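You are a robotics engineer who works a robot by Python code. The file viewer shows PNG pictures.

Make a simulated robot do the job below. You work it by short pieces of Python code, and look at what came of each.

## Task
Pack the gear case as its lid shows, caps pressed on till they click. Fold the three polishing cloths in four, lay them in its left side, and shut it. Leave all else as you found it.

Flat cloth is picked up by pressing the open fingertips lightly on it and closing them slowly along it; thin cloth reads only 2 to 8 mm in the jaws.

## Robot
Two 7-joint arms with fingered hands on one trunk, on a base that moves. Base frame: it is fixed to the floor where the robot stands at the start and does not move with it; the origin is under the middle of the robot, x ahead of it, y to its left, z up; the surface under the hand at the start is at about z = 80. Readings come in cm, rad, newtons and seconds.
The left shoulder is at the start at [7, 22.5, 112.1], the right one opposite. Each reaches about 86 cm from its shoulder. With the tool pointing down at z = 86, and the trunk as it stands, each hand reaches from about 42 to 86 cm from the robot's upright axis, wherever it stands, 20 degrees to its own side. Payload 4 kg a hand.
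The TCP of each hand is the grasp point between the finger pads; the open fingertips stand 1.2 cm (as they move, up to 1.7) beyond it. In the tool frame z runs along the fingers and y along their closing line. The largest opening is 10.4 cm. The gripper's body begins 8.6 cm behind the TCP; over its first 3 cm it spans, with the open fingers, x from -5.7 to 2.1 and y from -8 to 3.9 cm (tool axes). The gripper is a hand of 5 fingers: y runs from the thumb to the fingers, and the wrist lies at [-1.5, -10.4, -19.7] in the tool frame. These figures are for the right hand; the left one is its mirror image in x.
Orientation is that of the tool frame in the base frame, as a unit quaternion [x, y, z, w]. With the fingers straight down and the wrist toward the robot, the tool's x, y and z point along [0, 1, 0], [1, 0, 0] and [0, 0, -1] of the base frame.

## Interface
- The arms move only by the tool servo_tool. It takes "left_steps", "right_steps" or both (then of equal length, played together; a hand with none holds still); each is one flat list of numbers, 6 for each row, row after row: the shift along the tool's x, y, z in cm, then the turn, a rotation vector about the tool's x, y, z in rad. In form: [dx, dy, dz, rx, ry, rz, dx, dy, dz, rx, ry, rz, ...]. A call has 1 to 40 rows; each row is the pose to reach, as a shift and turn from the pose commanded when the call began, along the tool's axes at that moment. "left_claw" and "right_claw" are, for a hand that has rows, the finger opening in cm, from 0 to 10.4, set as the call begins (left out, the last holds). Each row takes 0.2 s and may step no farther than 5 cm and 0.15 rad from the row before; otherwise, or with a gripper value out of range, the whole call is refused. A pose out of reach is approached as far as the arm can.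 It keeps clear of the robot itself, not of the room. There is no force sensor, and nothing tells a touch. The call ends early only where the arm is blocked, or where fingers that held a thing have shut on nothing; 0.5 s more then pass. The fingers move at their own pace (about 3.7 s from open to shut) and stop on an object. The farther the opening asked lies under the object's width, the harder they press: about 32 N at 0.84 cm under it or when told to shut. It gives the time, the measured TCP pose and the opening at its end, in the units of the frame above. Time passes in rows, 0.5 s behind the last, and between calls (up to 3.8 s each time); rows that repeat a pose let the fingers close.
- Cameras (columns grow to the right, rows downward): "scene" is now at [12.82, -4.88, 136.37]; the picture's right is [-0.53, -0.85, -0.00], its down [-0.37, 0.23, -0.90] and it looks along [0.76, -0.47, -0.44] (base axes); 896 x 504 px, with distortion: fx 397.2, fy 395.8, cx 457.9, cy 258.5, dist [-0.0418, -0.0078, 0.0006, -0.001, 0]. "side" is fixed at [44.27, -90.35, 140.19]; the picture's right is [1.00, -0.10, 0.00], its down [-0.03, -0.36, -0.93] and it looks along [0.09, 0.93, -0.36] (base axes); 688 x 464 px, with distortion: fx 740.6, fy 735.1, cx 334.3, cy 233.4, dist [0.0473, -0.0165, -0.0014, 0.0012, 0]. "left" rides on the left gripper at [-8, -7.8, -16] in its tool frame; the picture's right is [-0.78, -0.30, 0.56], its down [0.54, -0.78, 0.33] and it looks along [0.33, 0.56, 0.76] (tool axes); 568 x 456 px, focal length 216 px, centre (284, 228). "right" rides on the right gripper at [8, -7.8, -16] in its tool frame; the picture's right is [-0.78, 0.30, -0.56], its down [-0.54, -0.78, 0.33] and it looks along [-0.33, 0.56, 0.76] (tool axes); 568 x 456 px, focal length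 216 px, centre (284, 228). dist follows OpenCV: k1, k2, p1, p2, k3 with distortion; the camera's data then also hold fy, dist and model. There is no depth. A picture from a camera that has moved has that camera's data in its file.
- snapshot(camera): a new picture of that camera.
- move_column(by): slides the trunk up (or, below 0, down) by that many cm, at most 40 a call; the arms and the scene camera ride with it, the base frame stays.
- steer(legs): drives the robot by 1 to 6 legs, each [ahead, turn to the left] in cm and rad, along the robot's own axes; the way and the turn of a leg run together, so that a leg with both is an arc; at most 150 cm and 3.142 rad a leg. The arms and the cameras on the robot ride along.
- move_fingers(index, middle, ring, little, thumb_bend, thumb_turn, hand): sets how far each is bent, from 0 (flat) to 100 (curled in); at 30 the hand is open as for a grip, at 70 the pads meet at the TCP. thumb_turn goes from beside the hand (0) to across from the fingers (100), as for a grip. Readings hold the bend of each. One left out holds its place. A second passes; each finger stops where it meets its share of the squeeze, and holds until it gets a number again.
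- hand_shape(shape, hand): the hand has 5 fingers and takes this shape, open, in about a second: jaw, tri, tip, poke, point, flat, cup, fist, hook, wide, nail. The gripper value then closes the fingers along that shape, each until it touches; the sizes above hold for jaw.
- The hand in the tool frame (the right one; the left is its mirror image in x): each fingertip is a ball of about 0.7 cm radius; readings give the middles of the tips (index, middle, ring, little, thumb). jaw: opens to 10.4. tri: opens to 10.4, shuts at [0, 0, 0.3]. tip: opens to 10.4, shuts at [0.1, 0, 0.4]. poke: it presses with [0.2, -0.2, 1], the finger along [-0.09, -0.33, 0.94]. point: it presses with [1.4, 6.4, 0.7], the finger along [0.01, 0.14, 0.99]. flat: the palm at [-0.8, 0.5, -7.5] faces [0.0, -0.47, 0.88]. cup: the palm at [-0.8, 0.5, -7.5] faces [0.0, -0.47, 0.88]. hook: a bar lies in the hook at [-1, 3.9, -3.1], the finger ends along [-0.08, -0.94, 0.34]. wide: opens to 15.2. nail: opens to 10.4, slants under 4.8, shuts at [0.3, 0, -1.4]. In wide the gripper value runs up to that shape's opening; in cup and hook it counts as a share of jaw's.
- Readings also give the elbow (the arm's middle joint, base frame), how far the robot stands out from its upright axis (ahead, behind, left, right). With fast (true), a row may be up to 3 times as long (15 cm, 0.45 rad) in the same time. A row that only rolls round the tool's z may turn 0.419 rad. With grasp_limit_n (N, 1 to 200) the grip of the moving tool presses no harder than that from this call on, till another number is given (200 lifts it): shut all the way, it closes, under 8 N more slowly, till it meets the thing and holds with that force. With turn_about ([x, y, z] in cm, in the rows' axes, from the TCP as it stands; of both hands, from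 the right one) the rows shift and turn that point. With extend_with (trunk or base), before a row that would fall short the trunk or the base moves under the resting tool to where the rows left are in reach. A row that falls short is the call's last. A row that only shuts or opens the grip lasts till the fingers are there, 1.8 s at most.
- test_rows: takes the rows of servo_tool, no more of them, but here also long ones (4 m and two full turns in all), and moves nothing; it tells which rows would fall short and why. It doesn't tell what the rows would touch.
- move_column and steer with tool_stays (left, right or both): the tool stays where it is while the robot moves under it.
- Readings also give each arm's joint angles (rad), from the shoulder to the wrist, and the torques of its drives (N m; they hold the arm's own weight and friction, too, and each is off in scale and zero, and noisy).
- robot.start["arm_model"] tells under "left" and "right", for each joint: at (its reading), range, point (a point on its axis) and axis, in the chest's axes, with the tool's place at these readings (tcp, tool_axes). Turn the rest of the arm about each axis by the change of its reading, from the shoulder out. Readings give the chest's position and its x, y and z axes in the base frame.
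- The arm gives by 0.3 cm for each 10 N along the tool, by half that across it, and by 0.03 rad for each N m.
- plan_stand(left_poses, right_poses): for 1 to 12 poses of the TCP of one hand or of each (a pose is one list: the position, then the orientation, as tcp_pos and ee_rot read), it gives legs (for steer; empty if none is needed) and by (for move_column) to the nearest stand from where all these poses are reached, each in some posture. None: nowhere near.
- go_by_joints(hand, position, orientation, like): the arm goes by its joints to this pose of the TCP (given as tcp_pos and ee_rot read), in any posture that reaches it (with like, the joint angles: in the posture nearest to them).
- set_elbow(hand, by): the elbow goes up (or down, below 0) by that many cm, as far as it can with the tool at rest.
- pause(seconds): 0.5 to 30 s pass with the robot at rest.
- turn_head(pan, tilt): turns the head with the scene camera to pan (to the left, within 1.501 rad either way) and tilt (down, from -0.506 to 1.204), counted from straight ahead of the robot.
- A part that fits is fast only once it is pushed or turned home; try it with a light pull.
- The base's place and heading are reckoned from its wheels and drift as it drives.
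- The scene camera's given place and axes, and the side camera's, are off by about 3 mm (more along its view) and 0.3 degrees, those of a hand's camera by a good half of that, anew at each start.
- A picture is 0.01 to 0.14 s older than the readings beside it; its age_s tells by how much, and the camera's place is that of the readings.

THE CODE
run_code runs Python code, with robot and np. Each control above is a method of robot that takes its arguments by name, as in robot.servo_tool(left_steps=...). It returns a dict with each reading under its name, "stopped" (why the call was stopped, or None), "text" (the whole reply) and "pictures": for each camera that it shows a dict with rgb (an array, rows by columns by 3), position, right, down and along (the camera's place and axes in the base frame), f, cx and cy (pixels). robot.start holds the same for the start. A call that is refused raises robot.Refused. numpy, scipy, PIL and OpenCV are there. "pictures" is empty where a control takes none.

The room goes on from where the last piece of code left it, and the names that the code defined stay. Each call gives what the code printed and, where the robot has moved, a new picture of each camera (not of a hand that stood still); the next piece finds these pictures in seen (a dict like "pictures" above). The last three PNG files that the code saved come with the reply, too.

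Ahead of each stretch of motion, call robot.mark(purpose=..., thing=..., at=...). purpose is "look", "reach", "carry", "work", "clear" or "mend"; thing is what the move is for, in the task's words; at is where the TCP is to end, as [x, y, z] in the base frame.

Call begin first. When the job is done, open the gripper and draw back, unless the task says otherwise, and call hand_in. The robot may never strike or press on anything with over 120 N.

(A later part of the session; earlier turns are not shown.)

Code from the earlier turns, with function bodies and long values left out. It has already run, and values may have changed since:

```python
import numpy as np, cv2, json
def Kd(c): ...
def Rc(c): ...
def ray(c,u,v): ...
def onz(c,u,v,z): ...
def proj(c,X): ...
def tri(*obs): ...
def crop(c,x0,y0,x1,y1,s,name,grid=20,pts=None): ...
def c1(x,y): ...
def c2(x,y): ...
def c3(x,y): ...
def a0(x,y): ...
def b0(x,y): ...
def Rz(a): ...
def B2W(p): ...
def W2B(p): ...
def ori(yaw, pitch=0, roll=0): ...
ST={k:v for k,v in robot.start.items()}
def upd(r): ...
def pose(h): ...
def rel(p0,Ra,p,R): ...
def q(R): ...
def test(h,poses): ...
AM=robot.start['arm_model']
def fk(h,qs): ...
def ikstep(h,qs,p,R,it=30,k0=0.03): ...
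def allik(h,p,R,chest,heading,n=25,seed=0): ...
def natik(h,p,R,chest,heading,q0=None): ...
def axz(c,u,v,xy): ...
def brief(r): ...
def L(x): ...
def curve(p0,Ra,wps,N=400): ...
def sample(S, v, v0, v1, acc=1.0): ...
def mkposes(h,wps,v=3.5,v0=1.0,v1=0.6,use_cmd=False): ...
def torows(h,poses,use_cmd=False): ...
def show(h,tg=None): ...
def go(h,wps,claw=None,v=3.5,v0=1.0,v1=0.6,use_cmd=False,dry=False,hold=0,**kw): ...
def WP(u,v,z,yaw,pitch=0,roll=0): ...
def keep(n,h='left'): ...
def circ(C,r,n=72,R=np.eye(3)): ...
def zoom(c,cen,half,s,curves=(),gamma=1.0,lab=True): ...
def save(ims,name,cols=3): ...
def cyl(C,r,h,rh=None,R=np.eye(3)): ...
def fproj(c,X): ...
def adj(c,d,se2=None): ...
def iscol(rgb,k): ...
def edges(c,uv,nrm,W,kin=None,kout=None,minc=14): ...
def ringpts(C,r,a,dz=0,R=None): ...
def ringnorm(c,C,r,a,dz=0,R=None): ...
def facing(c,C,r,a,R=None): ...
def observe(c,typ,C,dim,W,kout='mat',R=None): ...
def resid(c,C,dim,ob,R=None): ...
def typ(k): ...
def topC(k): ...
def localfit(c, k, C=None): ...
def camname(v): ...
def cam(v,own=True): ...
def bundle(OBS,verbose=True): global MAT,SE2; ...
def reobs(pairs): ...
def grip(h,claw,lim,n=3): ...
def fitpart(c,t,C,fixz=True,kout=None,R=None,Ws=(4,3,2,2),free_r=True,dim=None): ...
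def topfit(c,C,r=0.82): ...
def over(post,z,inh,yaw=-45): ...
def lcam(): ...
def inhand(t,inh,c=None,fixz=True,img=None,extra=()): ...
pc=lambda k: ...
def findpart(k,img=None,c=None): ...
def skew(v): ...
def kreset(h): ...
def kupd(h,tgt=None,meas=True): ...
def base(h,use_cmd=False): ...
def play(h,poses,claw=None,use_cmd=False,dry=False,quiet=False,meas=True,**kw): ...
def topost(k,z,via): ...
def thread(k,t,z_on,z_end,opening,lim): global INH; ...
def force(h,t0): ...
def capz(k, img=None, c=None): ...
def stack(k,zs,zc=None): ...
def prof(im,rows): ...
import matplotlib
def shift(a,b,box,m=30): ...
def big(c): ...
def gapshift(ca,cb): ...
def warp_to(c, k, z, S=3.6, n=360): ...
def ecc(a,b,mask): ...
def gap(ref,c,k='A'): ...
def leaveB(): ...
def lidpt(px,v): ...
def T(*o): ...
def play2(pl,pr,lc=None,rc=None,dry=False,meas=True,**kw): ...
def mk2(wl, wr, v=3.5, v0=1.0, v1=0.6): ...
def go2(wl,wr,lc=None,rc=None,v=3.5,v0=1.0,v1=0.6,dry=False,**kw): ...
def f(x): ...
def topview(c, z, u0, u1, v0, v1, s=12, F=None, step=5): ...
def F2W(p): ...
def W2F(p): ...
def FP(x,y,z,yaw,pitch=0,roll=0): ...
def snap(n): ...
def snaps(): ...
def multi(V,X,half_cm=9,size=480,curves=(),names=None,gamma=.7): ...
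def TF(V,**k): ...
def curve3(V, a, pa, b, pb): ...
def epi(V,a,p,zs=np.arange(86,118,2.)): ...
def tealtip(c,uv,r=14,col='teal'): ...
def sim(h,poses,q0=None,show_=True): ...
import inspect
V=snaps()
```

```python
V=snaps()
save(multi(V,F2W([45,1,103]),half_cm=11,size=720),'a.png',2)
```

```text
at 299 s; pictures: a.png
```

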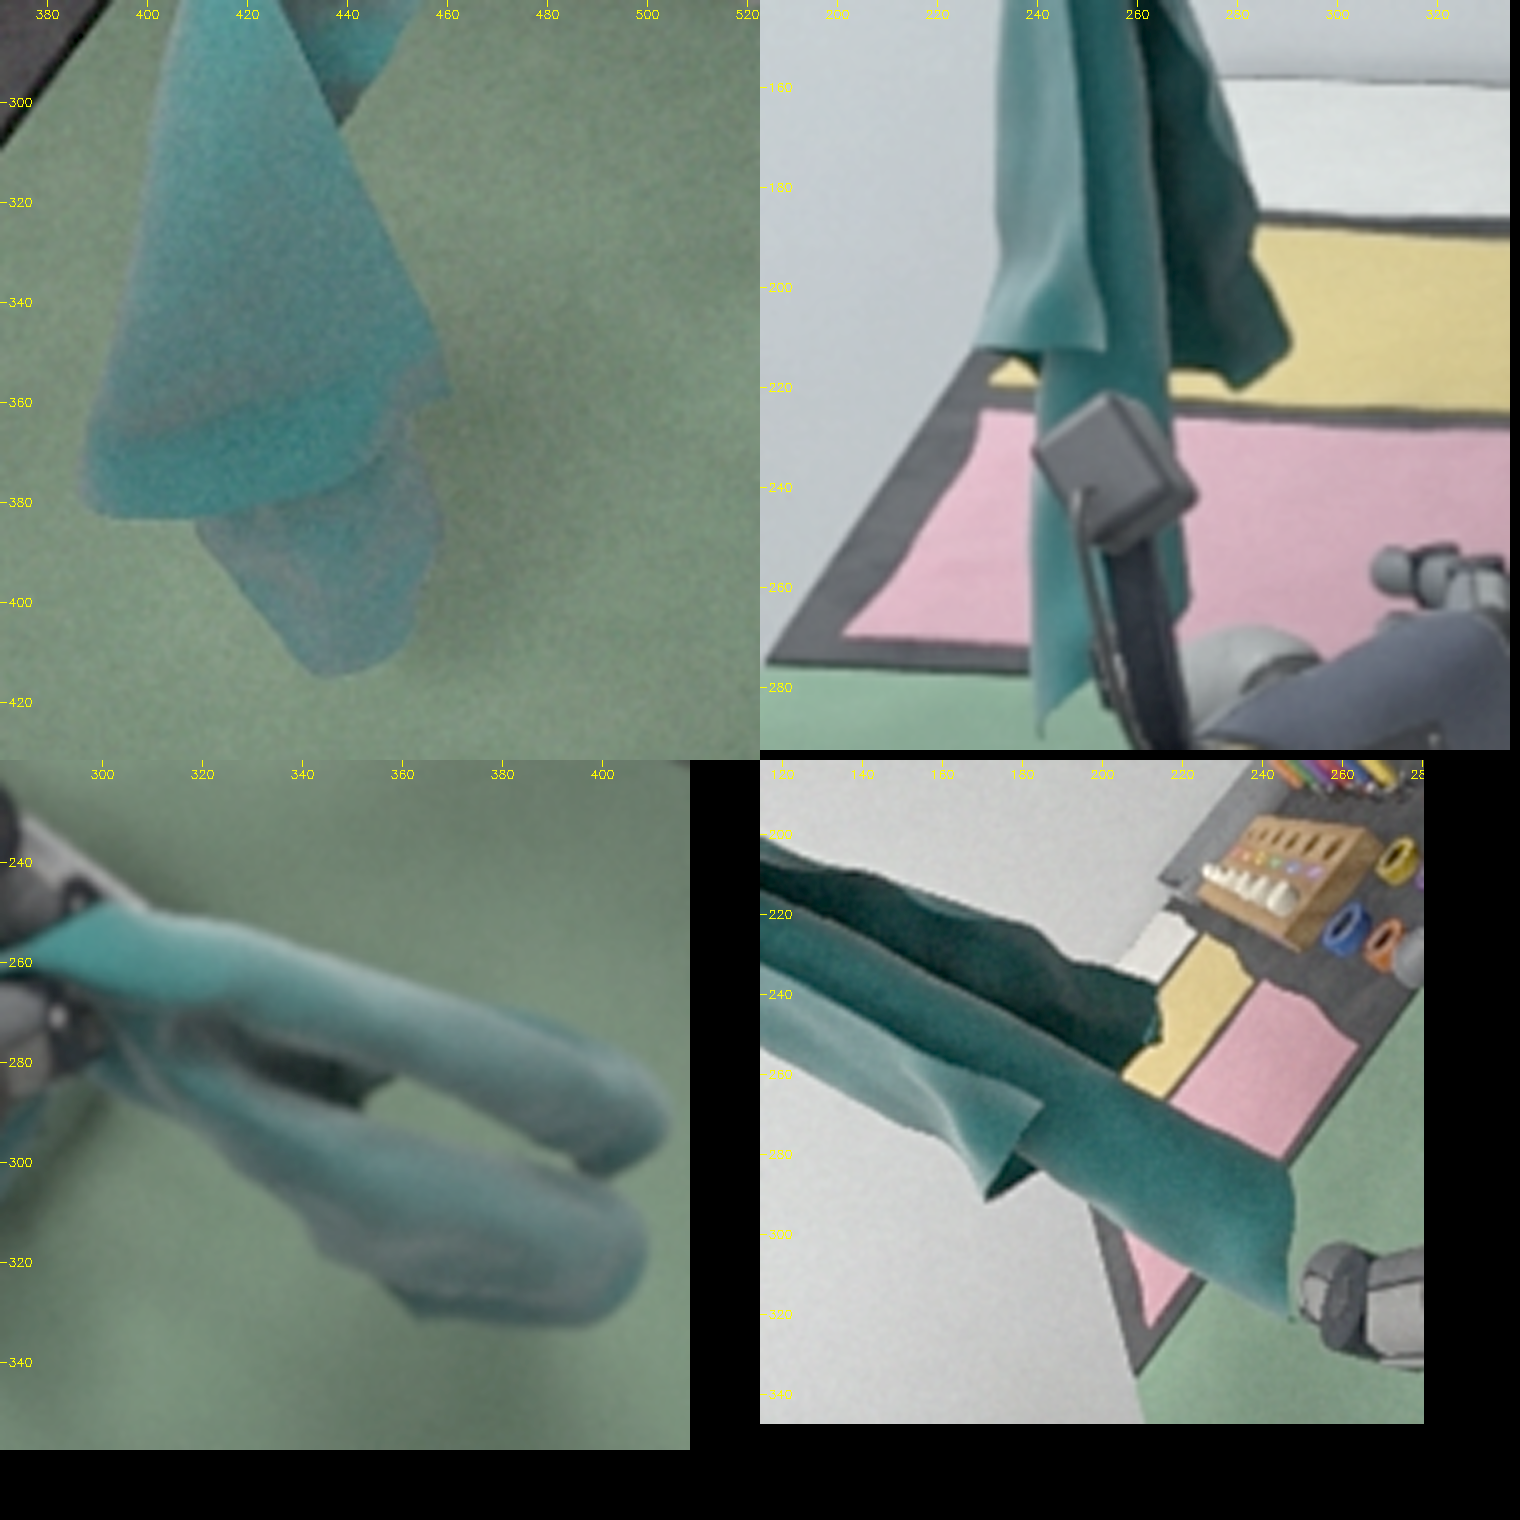

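```python
V=snaps()
ims=[zoom(V['scene'],(435,365),52,7,gamma=.8),zoom(V['side'],(255,200),45,8,gamma=.7),zoom(V['left'],(365,290),52,7,gamma=.9),zoom(V['right'],(195,268),60,6,gamma=.6)]
save(ims,'a.png',2)
```

```text
at 299 s; pictures: a.png
```

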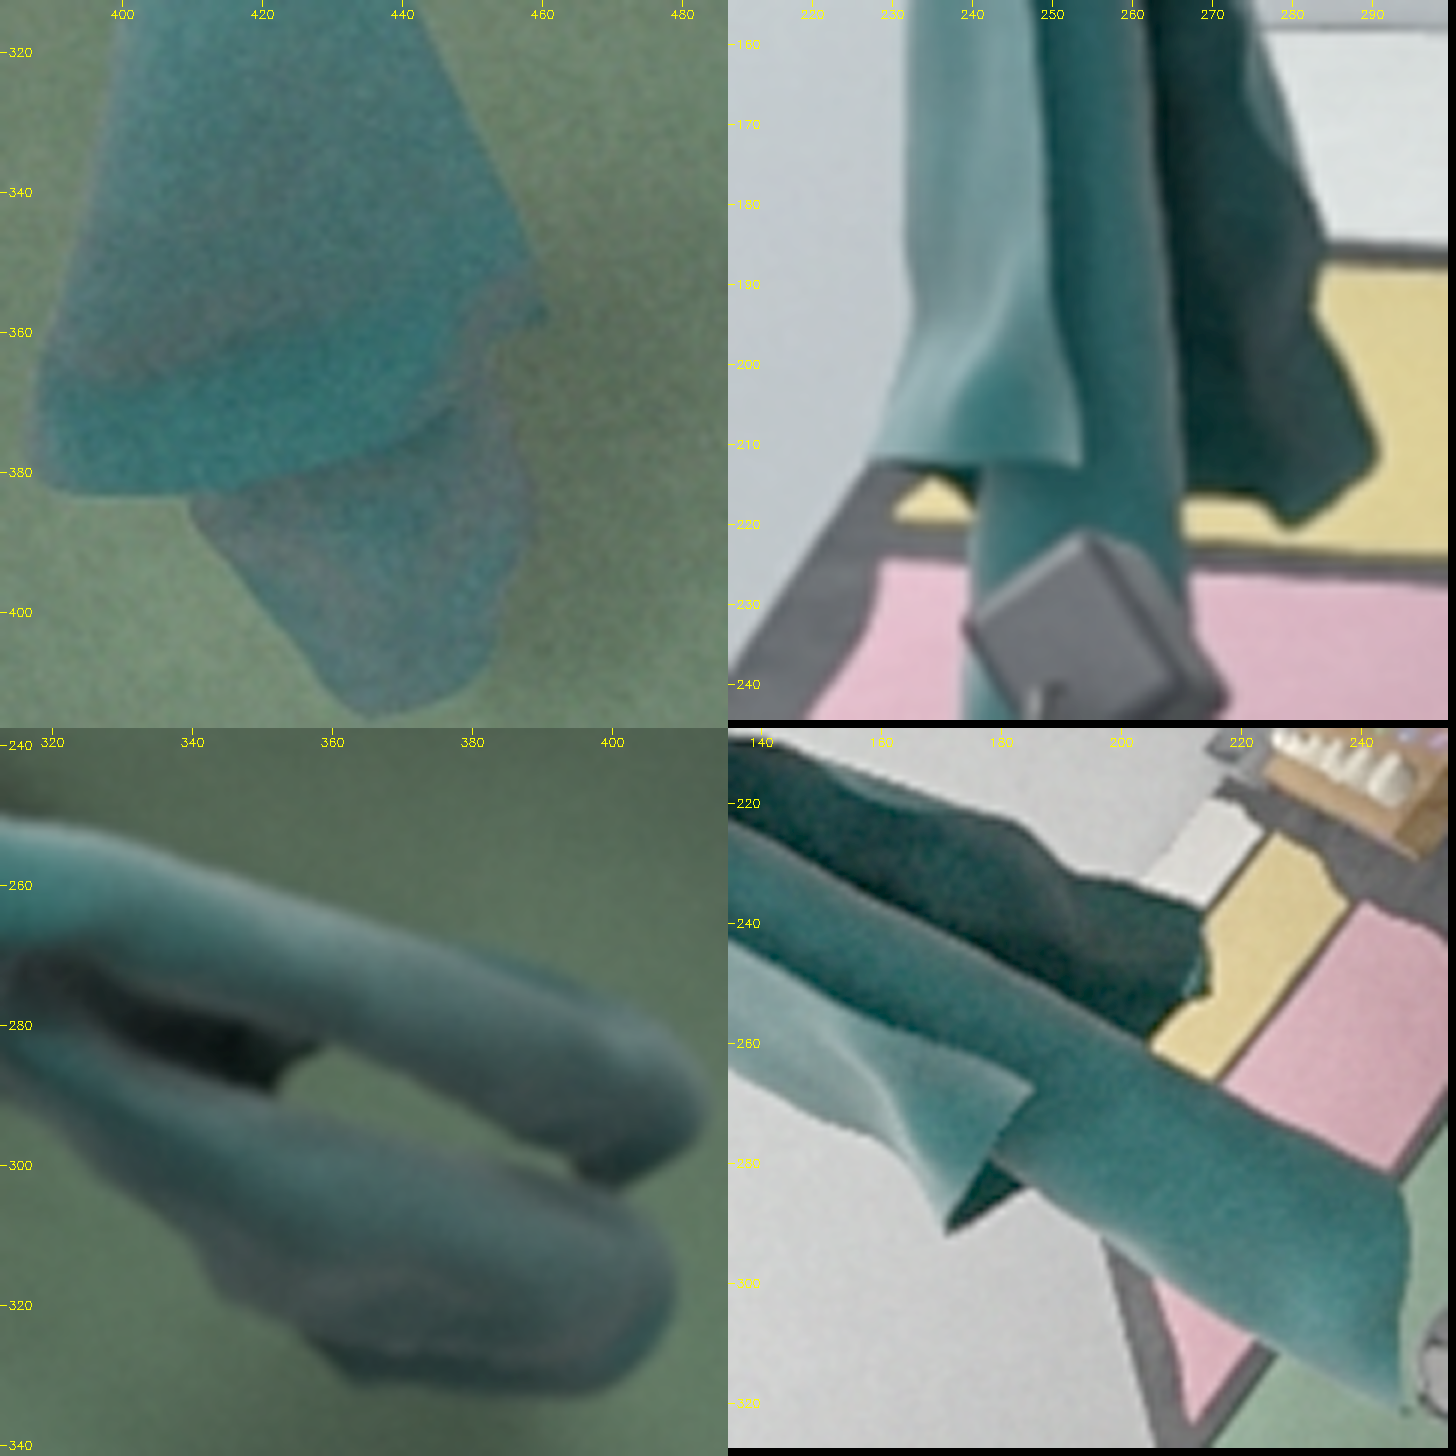

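```python
C1=TF(V,scene=(460.5,358.5),side=(253.5,213),right=(185.5,267.5))
print('bottom edge (scene vs right)')
e1=curve3(V,'scene',[(456,359.5),(452,362),(449,368),(445,373),(438,377),(425,380),(410,383),(395,383)],'right',[(185.5,267.5),(181,273),(177,279),(173,286),(171,291.5)])
print('bottom edge (scene vs side)')
e1b=curve3(V,'scene',[(456,359.5),(452,362),(449,368),(445,373),(438,377),(425,380),(410,383),(395,383)],'side',[(253.5,213),(247,212.5),(240,212),(233,212),(227,212)])
print('side edge')
e2=curve3(V,'scene',[(459,351),(455,341),(450,330),(445,318)],'side',[(253.5,213),(253,205),(250.5,197),(249.5,185),(249,170),(248,155),(246,130)])
print('tip');Cc=TF(V,side=(240.5,290),right=(247.5,321.5))
print('mid fold');TF(V,scene=(458.5,386),right=(246,284),side=(270,262))
```

```text
[ 43.63  -0.88 104.64] [0.04, 0.03, 0.03]
bottom edge (scene vs right)
(456, 359.5) [ 43.5  -0.3 104.5] 0.0
(452, 362) [ 43.2   0.3 104.4] 0.0
(449, 368) [ 42.3   0.7 104.4] 0.0
(445, 373) [ 41.6   1.2 104.2] 0.0
(438, 377) [ 41.2   2.2 103.9] 0.0
(425, 380) [ 41.1   4.  103.4] 0.0
(410, 383) [ 41.1   6.1 102.8] 0.09
(395, 383) [ 41.3   8.2 102.2] 0.02
bottom edge (scene vs side)
(456, 359.5) [ 43.6  -0.3 104.4] 0.0
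(452, 362) [ 43.2   0.3 104.3] 0.0
(449, 368) [ 42.3   0.7 104.4] 0.0
(445, 373) [ 41.6   1.2 104.3] 0.0
(438, 377) [ 41.1   2.2 104. ] 0.01
(425, 380) [ 41.    4.  103.4] 0.0
(410, 383) [ 41.    6.1 102.7] 0.02
(395, 383) [ 41.5   8.2 101.9] 0.01
side edge
(459, 351) [ 43.4  -0.7 106.7] 0.0
(455, 341) [ 43.4  -0.2 109.1] 0.01
(450, 330) [ 43.5   0.5 111.2] 0.01
(445, 318) [ 43.6   1.  113.7] 0.02
tip
[41.95  3.28 90.84] [0.05, 0.05]
mid fold
[45.35 -0.59 96.12] [1.07, 0.42, 0.69]
at 299 s; pictures: none, as the robot has not moved
```

```python
import matplotlib
matplotlib.use('Agg')
import matplotlib.pyplot as plt
def sil(c,pts,z):
    # horizontal points where the rays of a silhouette polyline cross height z
    pts=np.array(pts,float);t=np.linspace(0,len(pts)-1,40);P=np.c_[np.interp(t,range(len(pts)),pts[:,0]),np.interp(t,range(len(pts)),pts[:,1])]
    return np.array([W2F(onz(c,u,v,z))[:2] for u,v in P])
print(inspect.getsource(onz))
```

```text
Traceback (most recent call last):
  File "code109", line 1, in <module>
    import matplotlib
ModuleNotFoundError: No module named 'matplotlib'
at 299 s; pictures: none, as the robot has not moved
```

```python
def sil(c,pts,z):
    pts=np.array(pts,float);t=np.linspace(0,len(pts)-1,60);P=np.c_[np.interp(t,range(len(pts)),pts[:,0]),np.interp(t,range(len(pts)),pts[:,1])]
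    return np.array([W2F(onz(c,u,v,z))[:2] for u,v in P])
def plan(lines,x0,x1,y0,y1,s=50,pts=()):
    im=np.full((int((x1-x0)*s),int((y1-y0)*s),3),255,np.uint8)
    f=lambda p:(int(round((y1-p[1])*s)),int(round((x1-p[0])*s)))
    for x in range(int(np.ceil(x0)),int(x1)+1): cv2.line(im,f((x,y0)),f((x,y1)),(225,225,225),1);cv2.putText(im,str(x),(2,f((x,y0))[1]),0,.45,(0,0,0),1)
    for y in range(int(np.ceil(y0)),int(y1)+1): cv2.line(im,f((x0,y)),f((x1,y)),(225,225,225),1);cv2.putText(im,str(y),(f((x0,y))[0],12),0,.45,(0,0,0),1)
    for P,col in lines:
        P=np.array(P)
        for a,b in zip(P[:-1],P[1:]):
            if max(abs(a[0]),abs(a[1]),abs(b[0]),abs(b[1]))<300: cv2.line(im,f(a),f(b),col,2)
    for p,r_,col in pts: cv2.circle(im,f(p),int(r_*s),col,2)
    return im
ims=[]
for z in (107,103,99):
    ls=[(sil(V['side'],[(261,160),(263.5,180),(265,200),(266.5,220),(267.5,232),(270,262)],z),(255,0,0)),
        (sil(V['side'],[(243,185),(241,214),(239.5,230),(238.5,260)],z),(255,120,0)),
        (sil(V['right'],[(110,210),(140,225),(180,246),(205,260),(246,283)],z),(0,0,255)),
        (sil(V['right'],[(150,264),(184,283),(210,299),(246,321)],z),(0,160,255)),
        (sil(V['scene'],[(447,345),(452,365),(456,375),(458.5,385)],z),(0,160,0)),
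        (sil(V['scene'],[(439,305),(445,318),(450,330),(455,341),(459,351)],z),(0,220,120)),
        ([W2F(p) for p in [C1]+list(e1)],(0,0,0))]
    ims.append(plan(ls,39,50,-4,7))
save(ims,'a.png',3)
print(ST['right_fingertips'])
```

```text
[[0.91, 3.74, 0.42], [-0.88, 3.67, 0.4], [-2.53, -0.65, -5.57], [-3.62, -0.74, -6.22], [0.03, -3.77, 0.34]]
at 299 s; pictures: a.png
```

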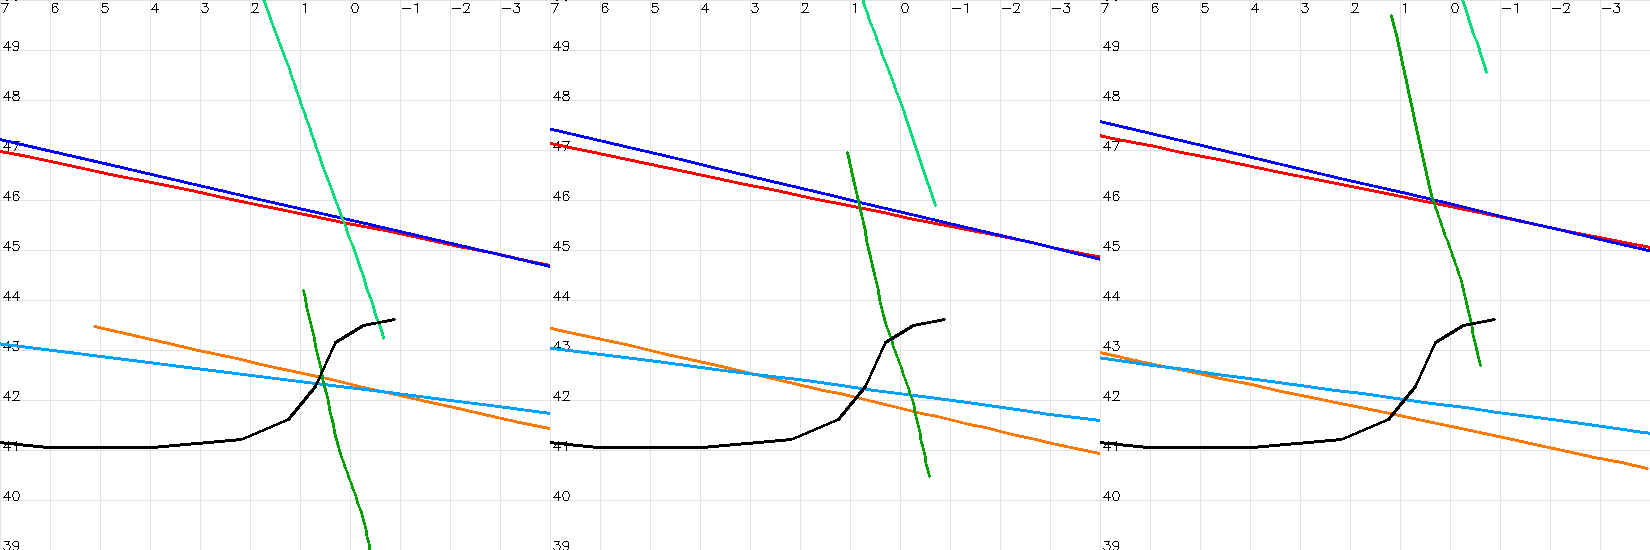

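```python
def tipP(x,y,z,yaw,pitch,roll,off):
    R=FP(0,0,0,yaw,pitch,roll)[1];return (F2W([x,y,z])-R@np.array(off,float),R)
off=(0,2.43,0.41)
wps=[tipP(47,-5,107,22,0,80,off),tipP(44.6,-0.4,107.2,25,0,80,off),tipP(43.1,0.45,107.1,25,0,80,off),tipP(41.9,1.5,107.0,25,0,80,off)]
robot.mark(purpose='reach',thing='teal polishing cloth',at=L(wps[-1][0]))
ps=mkposes('right',wps[:2],v=2.5,v0=1,v1=0.7)
s,f=curve(wps[1][0],wps[1][1],wps[2:]);ps+= [f(t) for t in np.linspace(0,s[-1],7)[1:]]
print([W2F(p+R@np.array(off)).round(1).tolist() for p,R in ps])
play('right',ps,dry=True)
r=play('right',ps,claw=3.5)
V=snaps()
save(multi(V,F2W([42.5,1,106.5]),half_cm=7,size=720),'a.png',2)
```

```text
[[47.7, -11.4, 102.3], [47.8, -9.8, 104.2], [47.6, -7.9, 105.8], [47.2, -6.0, 106.8], [46.7, -4.2, 107.1], [45.9, -2.5, 107.2], [45.1, -1.2, 107.2], [44.6, -0.4, 107.2], [44.1, -0.2, 107.2], [43.6, 0.1, 107.1], [43.2, 0.4, 107.1], [42.7, 0.7, 107.1], [42.3, 1.1, 107.0], [41.9, 1.5, 107.0]]
14 rows every row is in reach
right t=302.2 B=[ 36.68  15.66 107.04] w=3.57 q=[ 0.56  0.86 -1.04  1.98  2.19 -0.41  0.13] elb=[ 36. -35. 112.] chest=130.41 err=[ 0.03 -0.02 -0.03] rerr=[-0.005 -0.001 -0.001]
at 302 s; pictures: scene, right, side, a.png
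```

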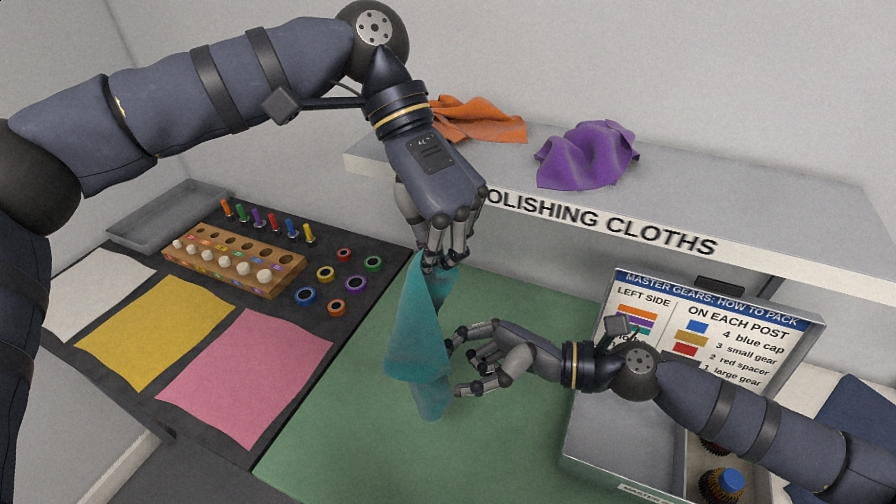

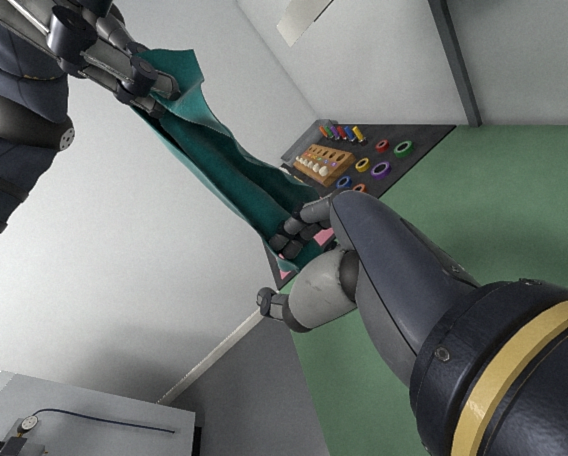

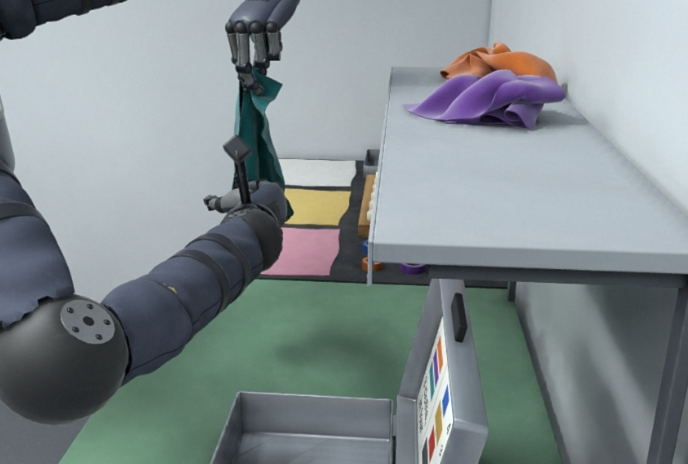

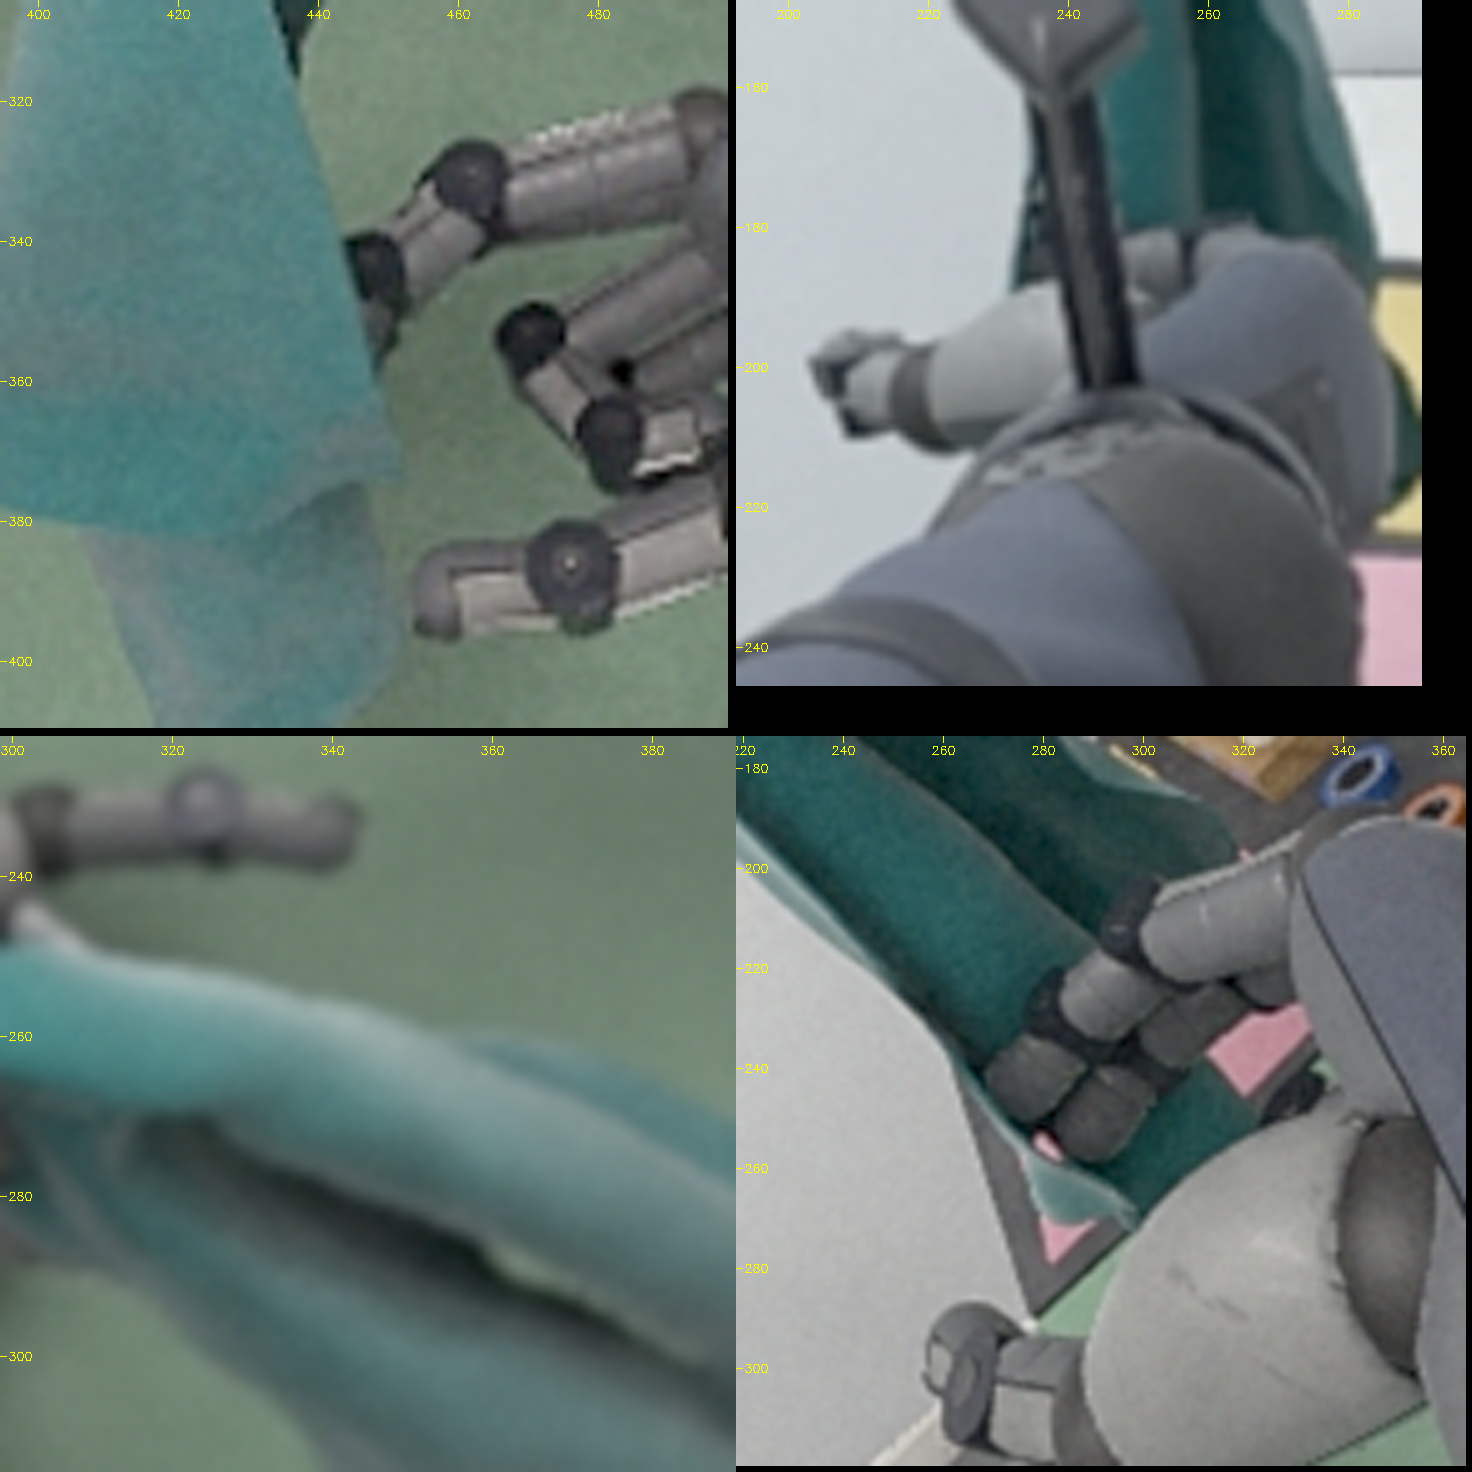

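```python
V=snaps()
p,R=pose('right')
C=TF(V,scene=(452,375),right=(298,271));print((R.T@(C-p)).round(2))
e=curve3(V,'scene',[(449,364),(446,352),(443,340),(439,326)],'right',[(298,271),(288,262),(276,254),(265,242),(258,233),(245,218),(225,198)])
print(((e-p)@R).round(2))
tips=np.array(ST['right_fingertips']);print(proj(V['scene'],p+tips@R.T).round(0))
save([zoom(V['scene'],(450,360),40,9,[p+tips@R.T],gamma=.8),zoom(V['right'],(275,255),45,8,[p+tips@R.T],gamma=.6)],'a.png',2)
```

```text
[ 40.94   0.28 104.85] [0.02, 0.02]
[-2.2   1.05  0.13]
(449, 364) [ 41.    0.6 107.4] 0.01
(446, 352) [ 41.4   1.  109.6] 0.0
(443, 340) [ 41.8   1.3 111.5] 0.0
(439, 326) [ 42.2   1.7 113.8] 0.02
[[ 0.32  1.27 -0.04]
 [ 2.54  1.73 -0.28]
 [ 4.48  2.27 -0.51]
 [ 6.78  2.77 -0.7 ]]
[[442. 357.]
 [444. 363.]
 [495. 366.]
 [501. 369.]
 [460. 391.]]
at 302 s; pictures: a.png
```

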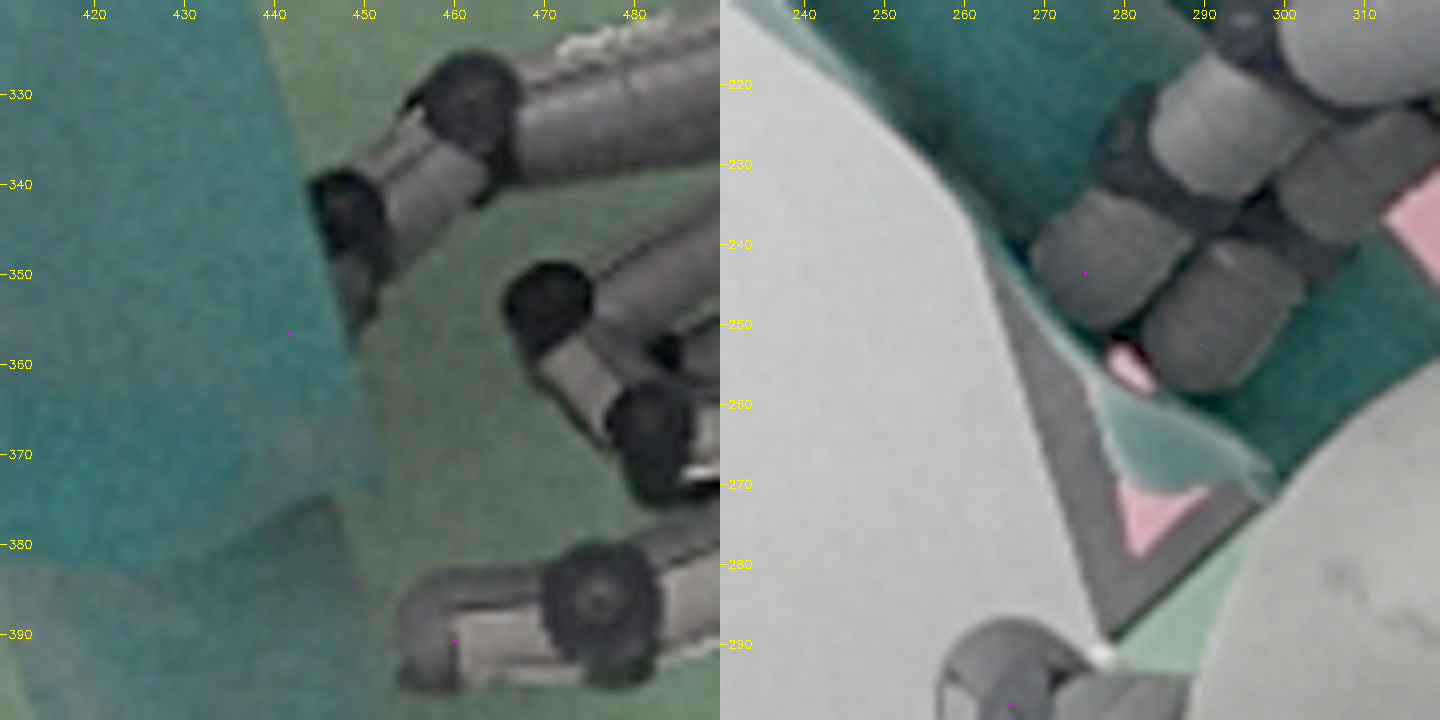

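```python
wps=[tipP(41.4,4.2,106.9,18,0,80,off)]
robot.mark(purpose='reach',thing='teal polishing cloth',at=L(wps[-1][0]))
r=go('right',wps,v=1.0,v0=0.6,v1=0.5)
V=snaps();p,R=pose('right');tips=np.array(ST['right_fingertips'])
save([zoom(V['scene'],(430,360),40,9,[p+tips@R.T],gamma=.8),zoom(V['right'],(275,255),45,8,[p+tips@R.T],gamma=.6)],'a.png',2)
```

```text
right t=303.6 B=[ 34.89  18.13 106.95] w=3.57 q=[ 0.73  0.87 -1.34  2.08  2.   -0.06  0.36] elb=[ 39. -34. 114.] chest=130.41 err=[-0.01 -0.02 -0.02] rerr=[-0.     0.001 -0.   ]
at 304 s; pictures: scene, right, side, a.png
```

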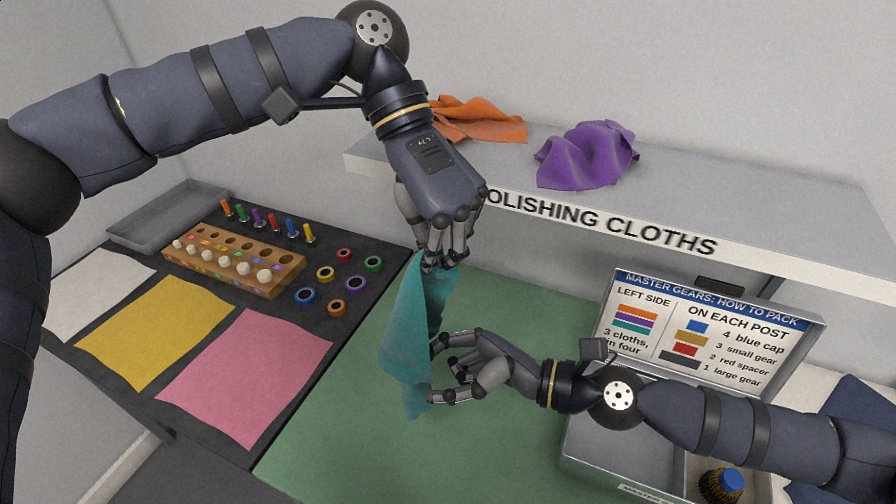

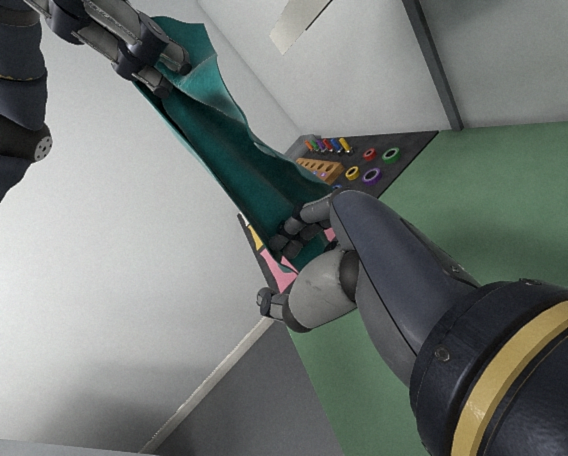

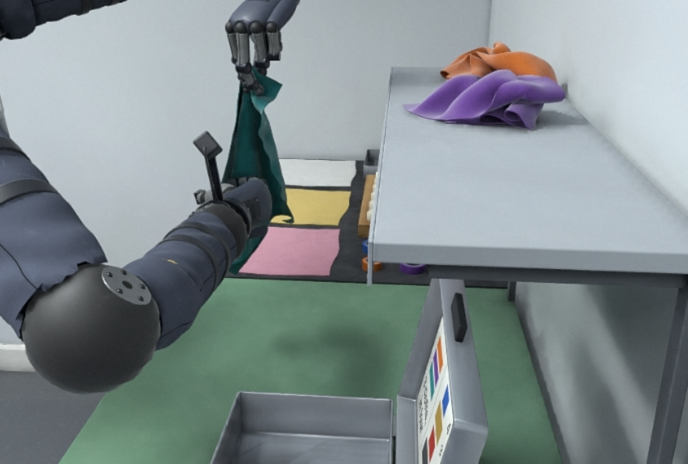

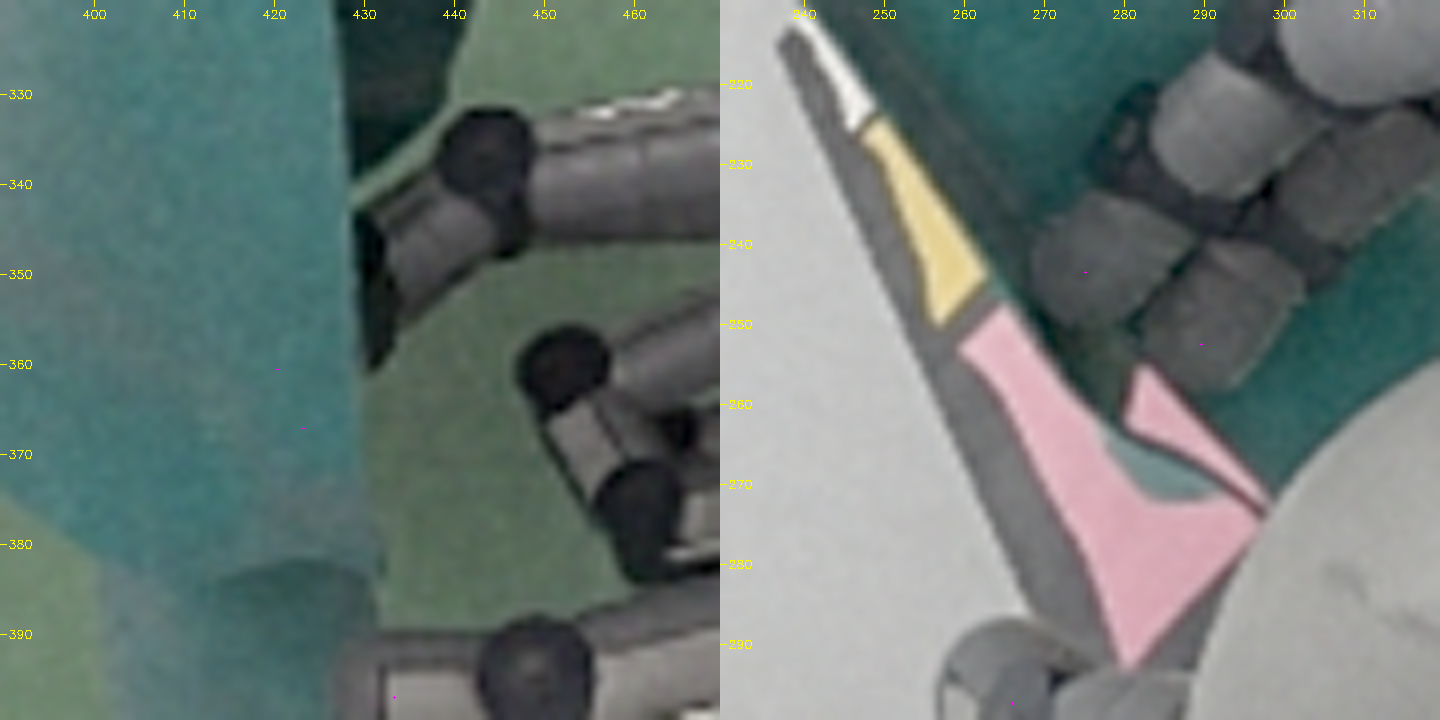

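```python
robot.mark(purpose='work',thing='teal polishing cloth',at=L(F2W([46.5,2.5,122])))
r=go('left',[FP(46.5,2.5,122,-105)],v=3.5,v0=1.5,v1=1.0)
V=snaps();p,R=pose('right');tips=np.array(ST['right_fingertips'])
save([zoom(V['scene'],(430,360),45,8,[p+tips@R.T],gamma=.8),zoom(V['right'],(275,255),45,8,[p+tips@R.T],gamma=.6)],'a.png',2)
```

```text
left t=305.8 B=[ 41.81  20.53 122.01] w=0.0 q=[ 1.88  0.59 -1.64  1.67  2.29 -1.18 -0.82] elb=[ 17.  49. 139.] chest=130.44 err=[-0.01  0.06  0.01] rerr=[ 0.    -0.002  0.   ]
at 306 s; pictures: scene, left, side, a.png
```

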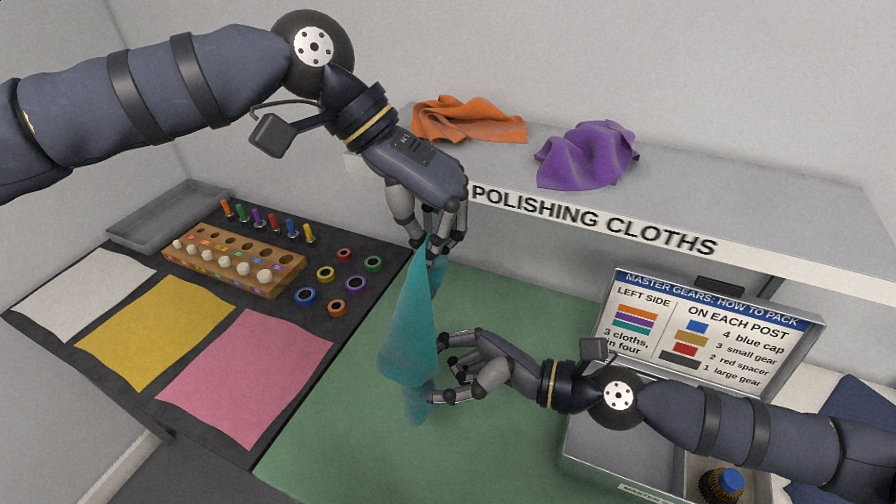

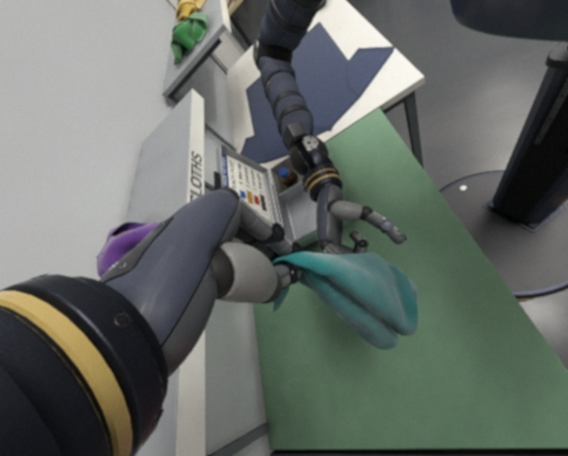

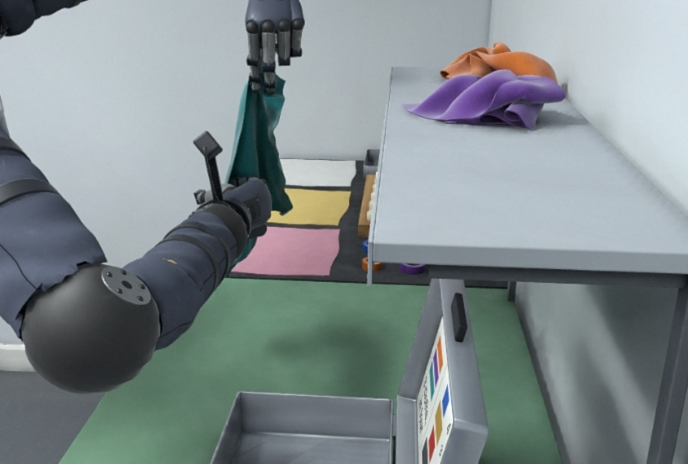

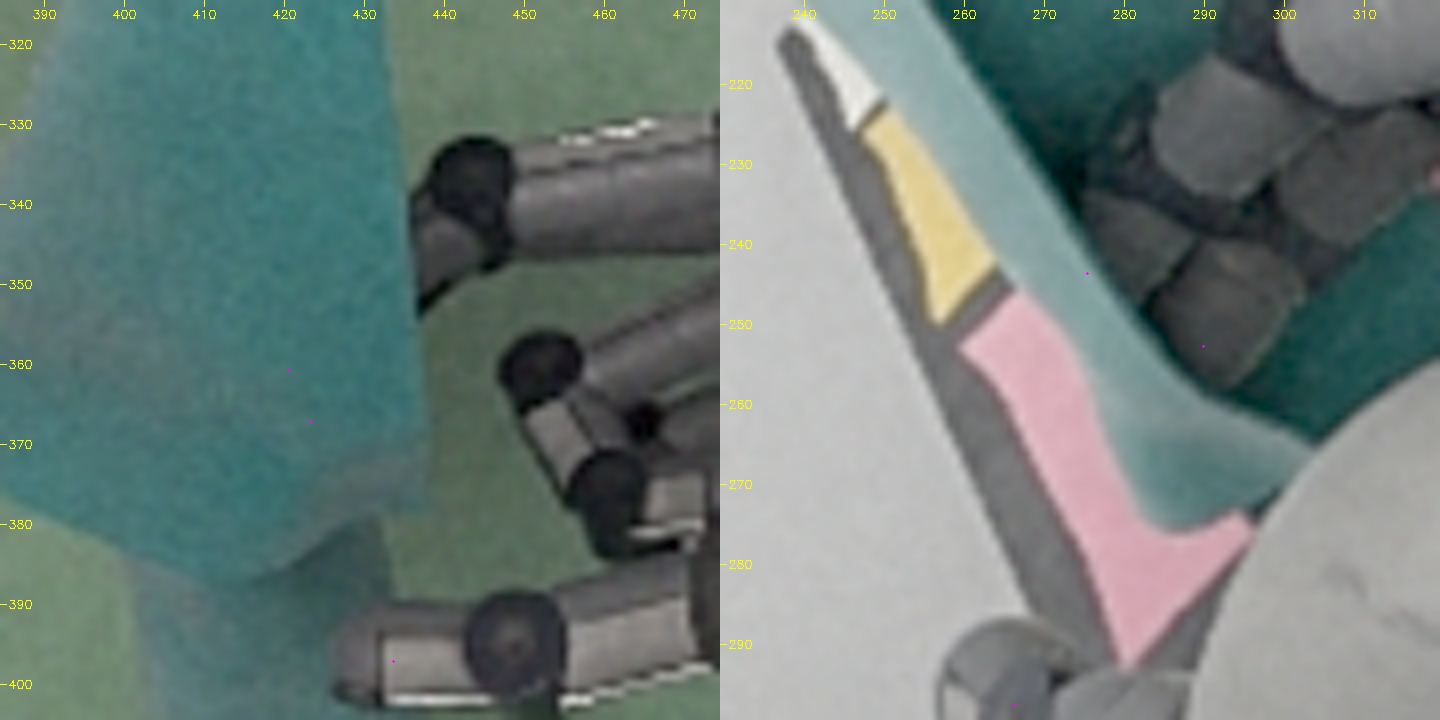

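```python
p,R=base('right')
tg=(p+R@np.array([0.2,1.0,0.3]),R)
robot.mark(purpose='reach',thing='teal polishing cloth',at=L(tg[0]))
ps=[(p+(tg[0]-p)*t,R) for t in (0.25,0.5,0.75,1,1,1,1)]
r=play('right',ps,claw=0,grasp_limit_n=20)
print(r['right_fingertips'])
V=snaps();p,R=pose('right');tips=np.array(ST['right_fingertips'])
save([zoom(V['scene'],(430,360),45,8,[p+tips@R.T],gamma=.8),zoom(V['right'],(275,255),45,8,[p+tips@R.T],gamma=.6)],'a.png',2)
```

```text
right t=307.9 B=[ 35.43  19.02 107.06] w=0.0 q=[ 0.76  0.84 -1.36  2.05  2.   -0.06  0.38] elb=[ 39. -33. 114.] chest=130.44 err=[-0.   -0.02 -0.05] rerr=[-0.002  0.002  0.001]
[[0.88, 0.21, 0.43], [-0.8, 0.22, 0.6], [-2.46, -0.66, -5.48], [-3.64, -0.79, -6.13], [0.03, -0.96, 0.39]]
at 308 s; pictures: scene, right, side, a.png
```

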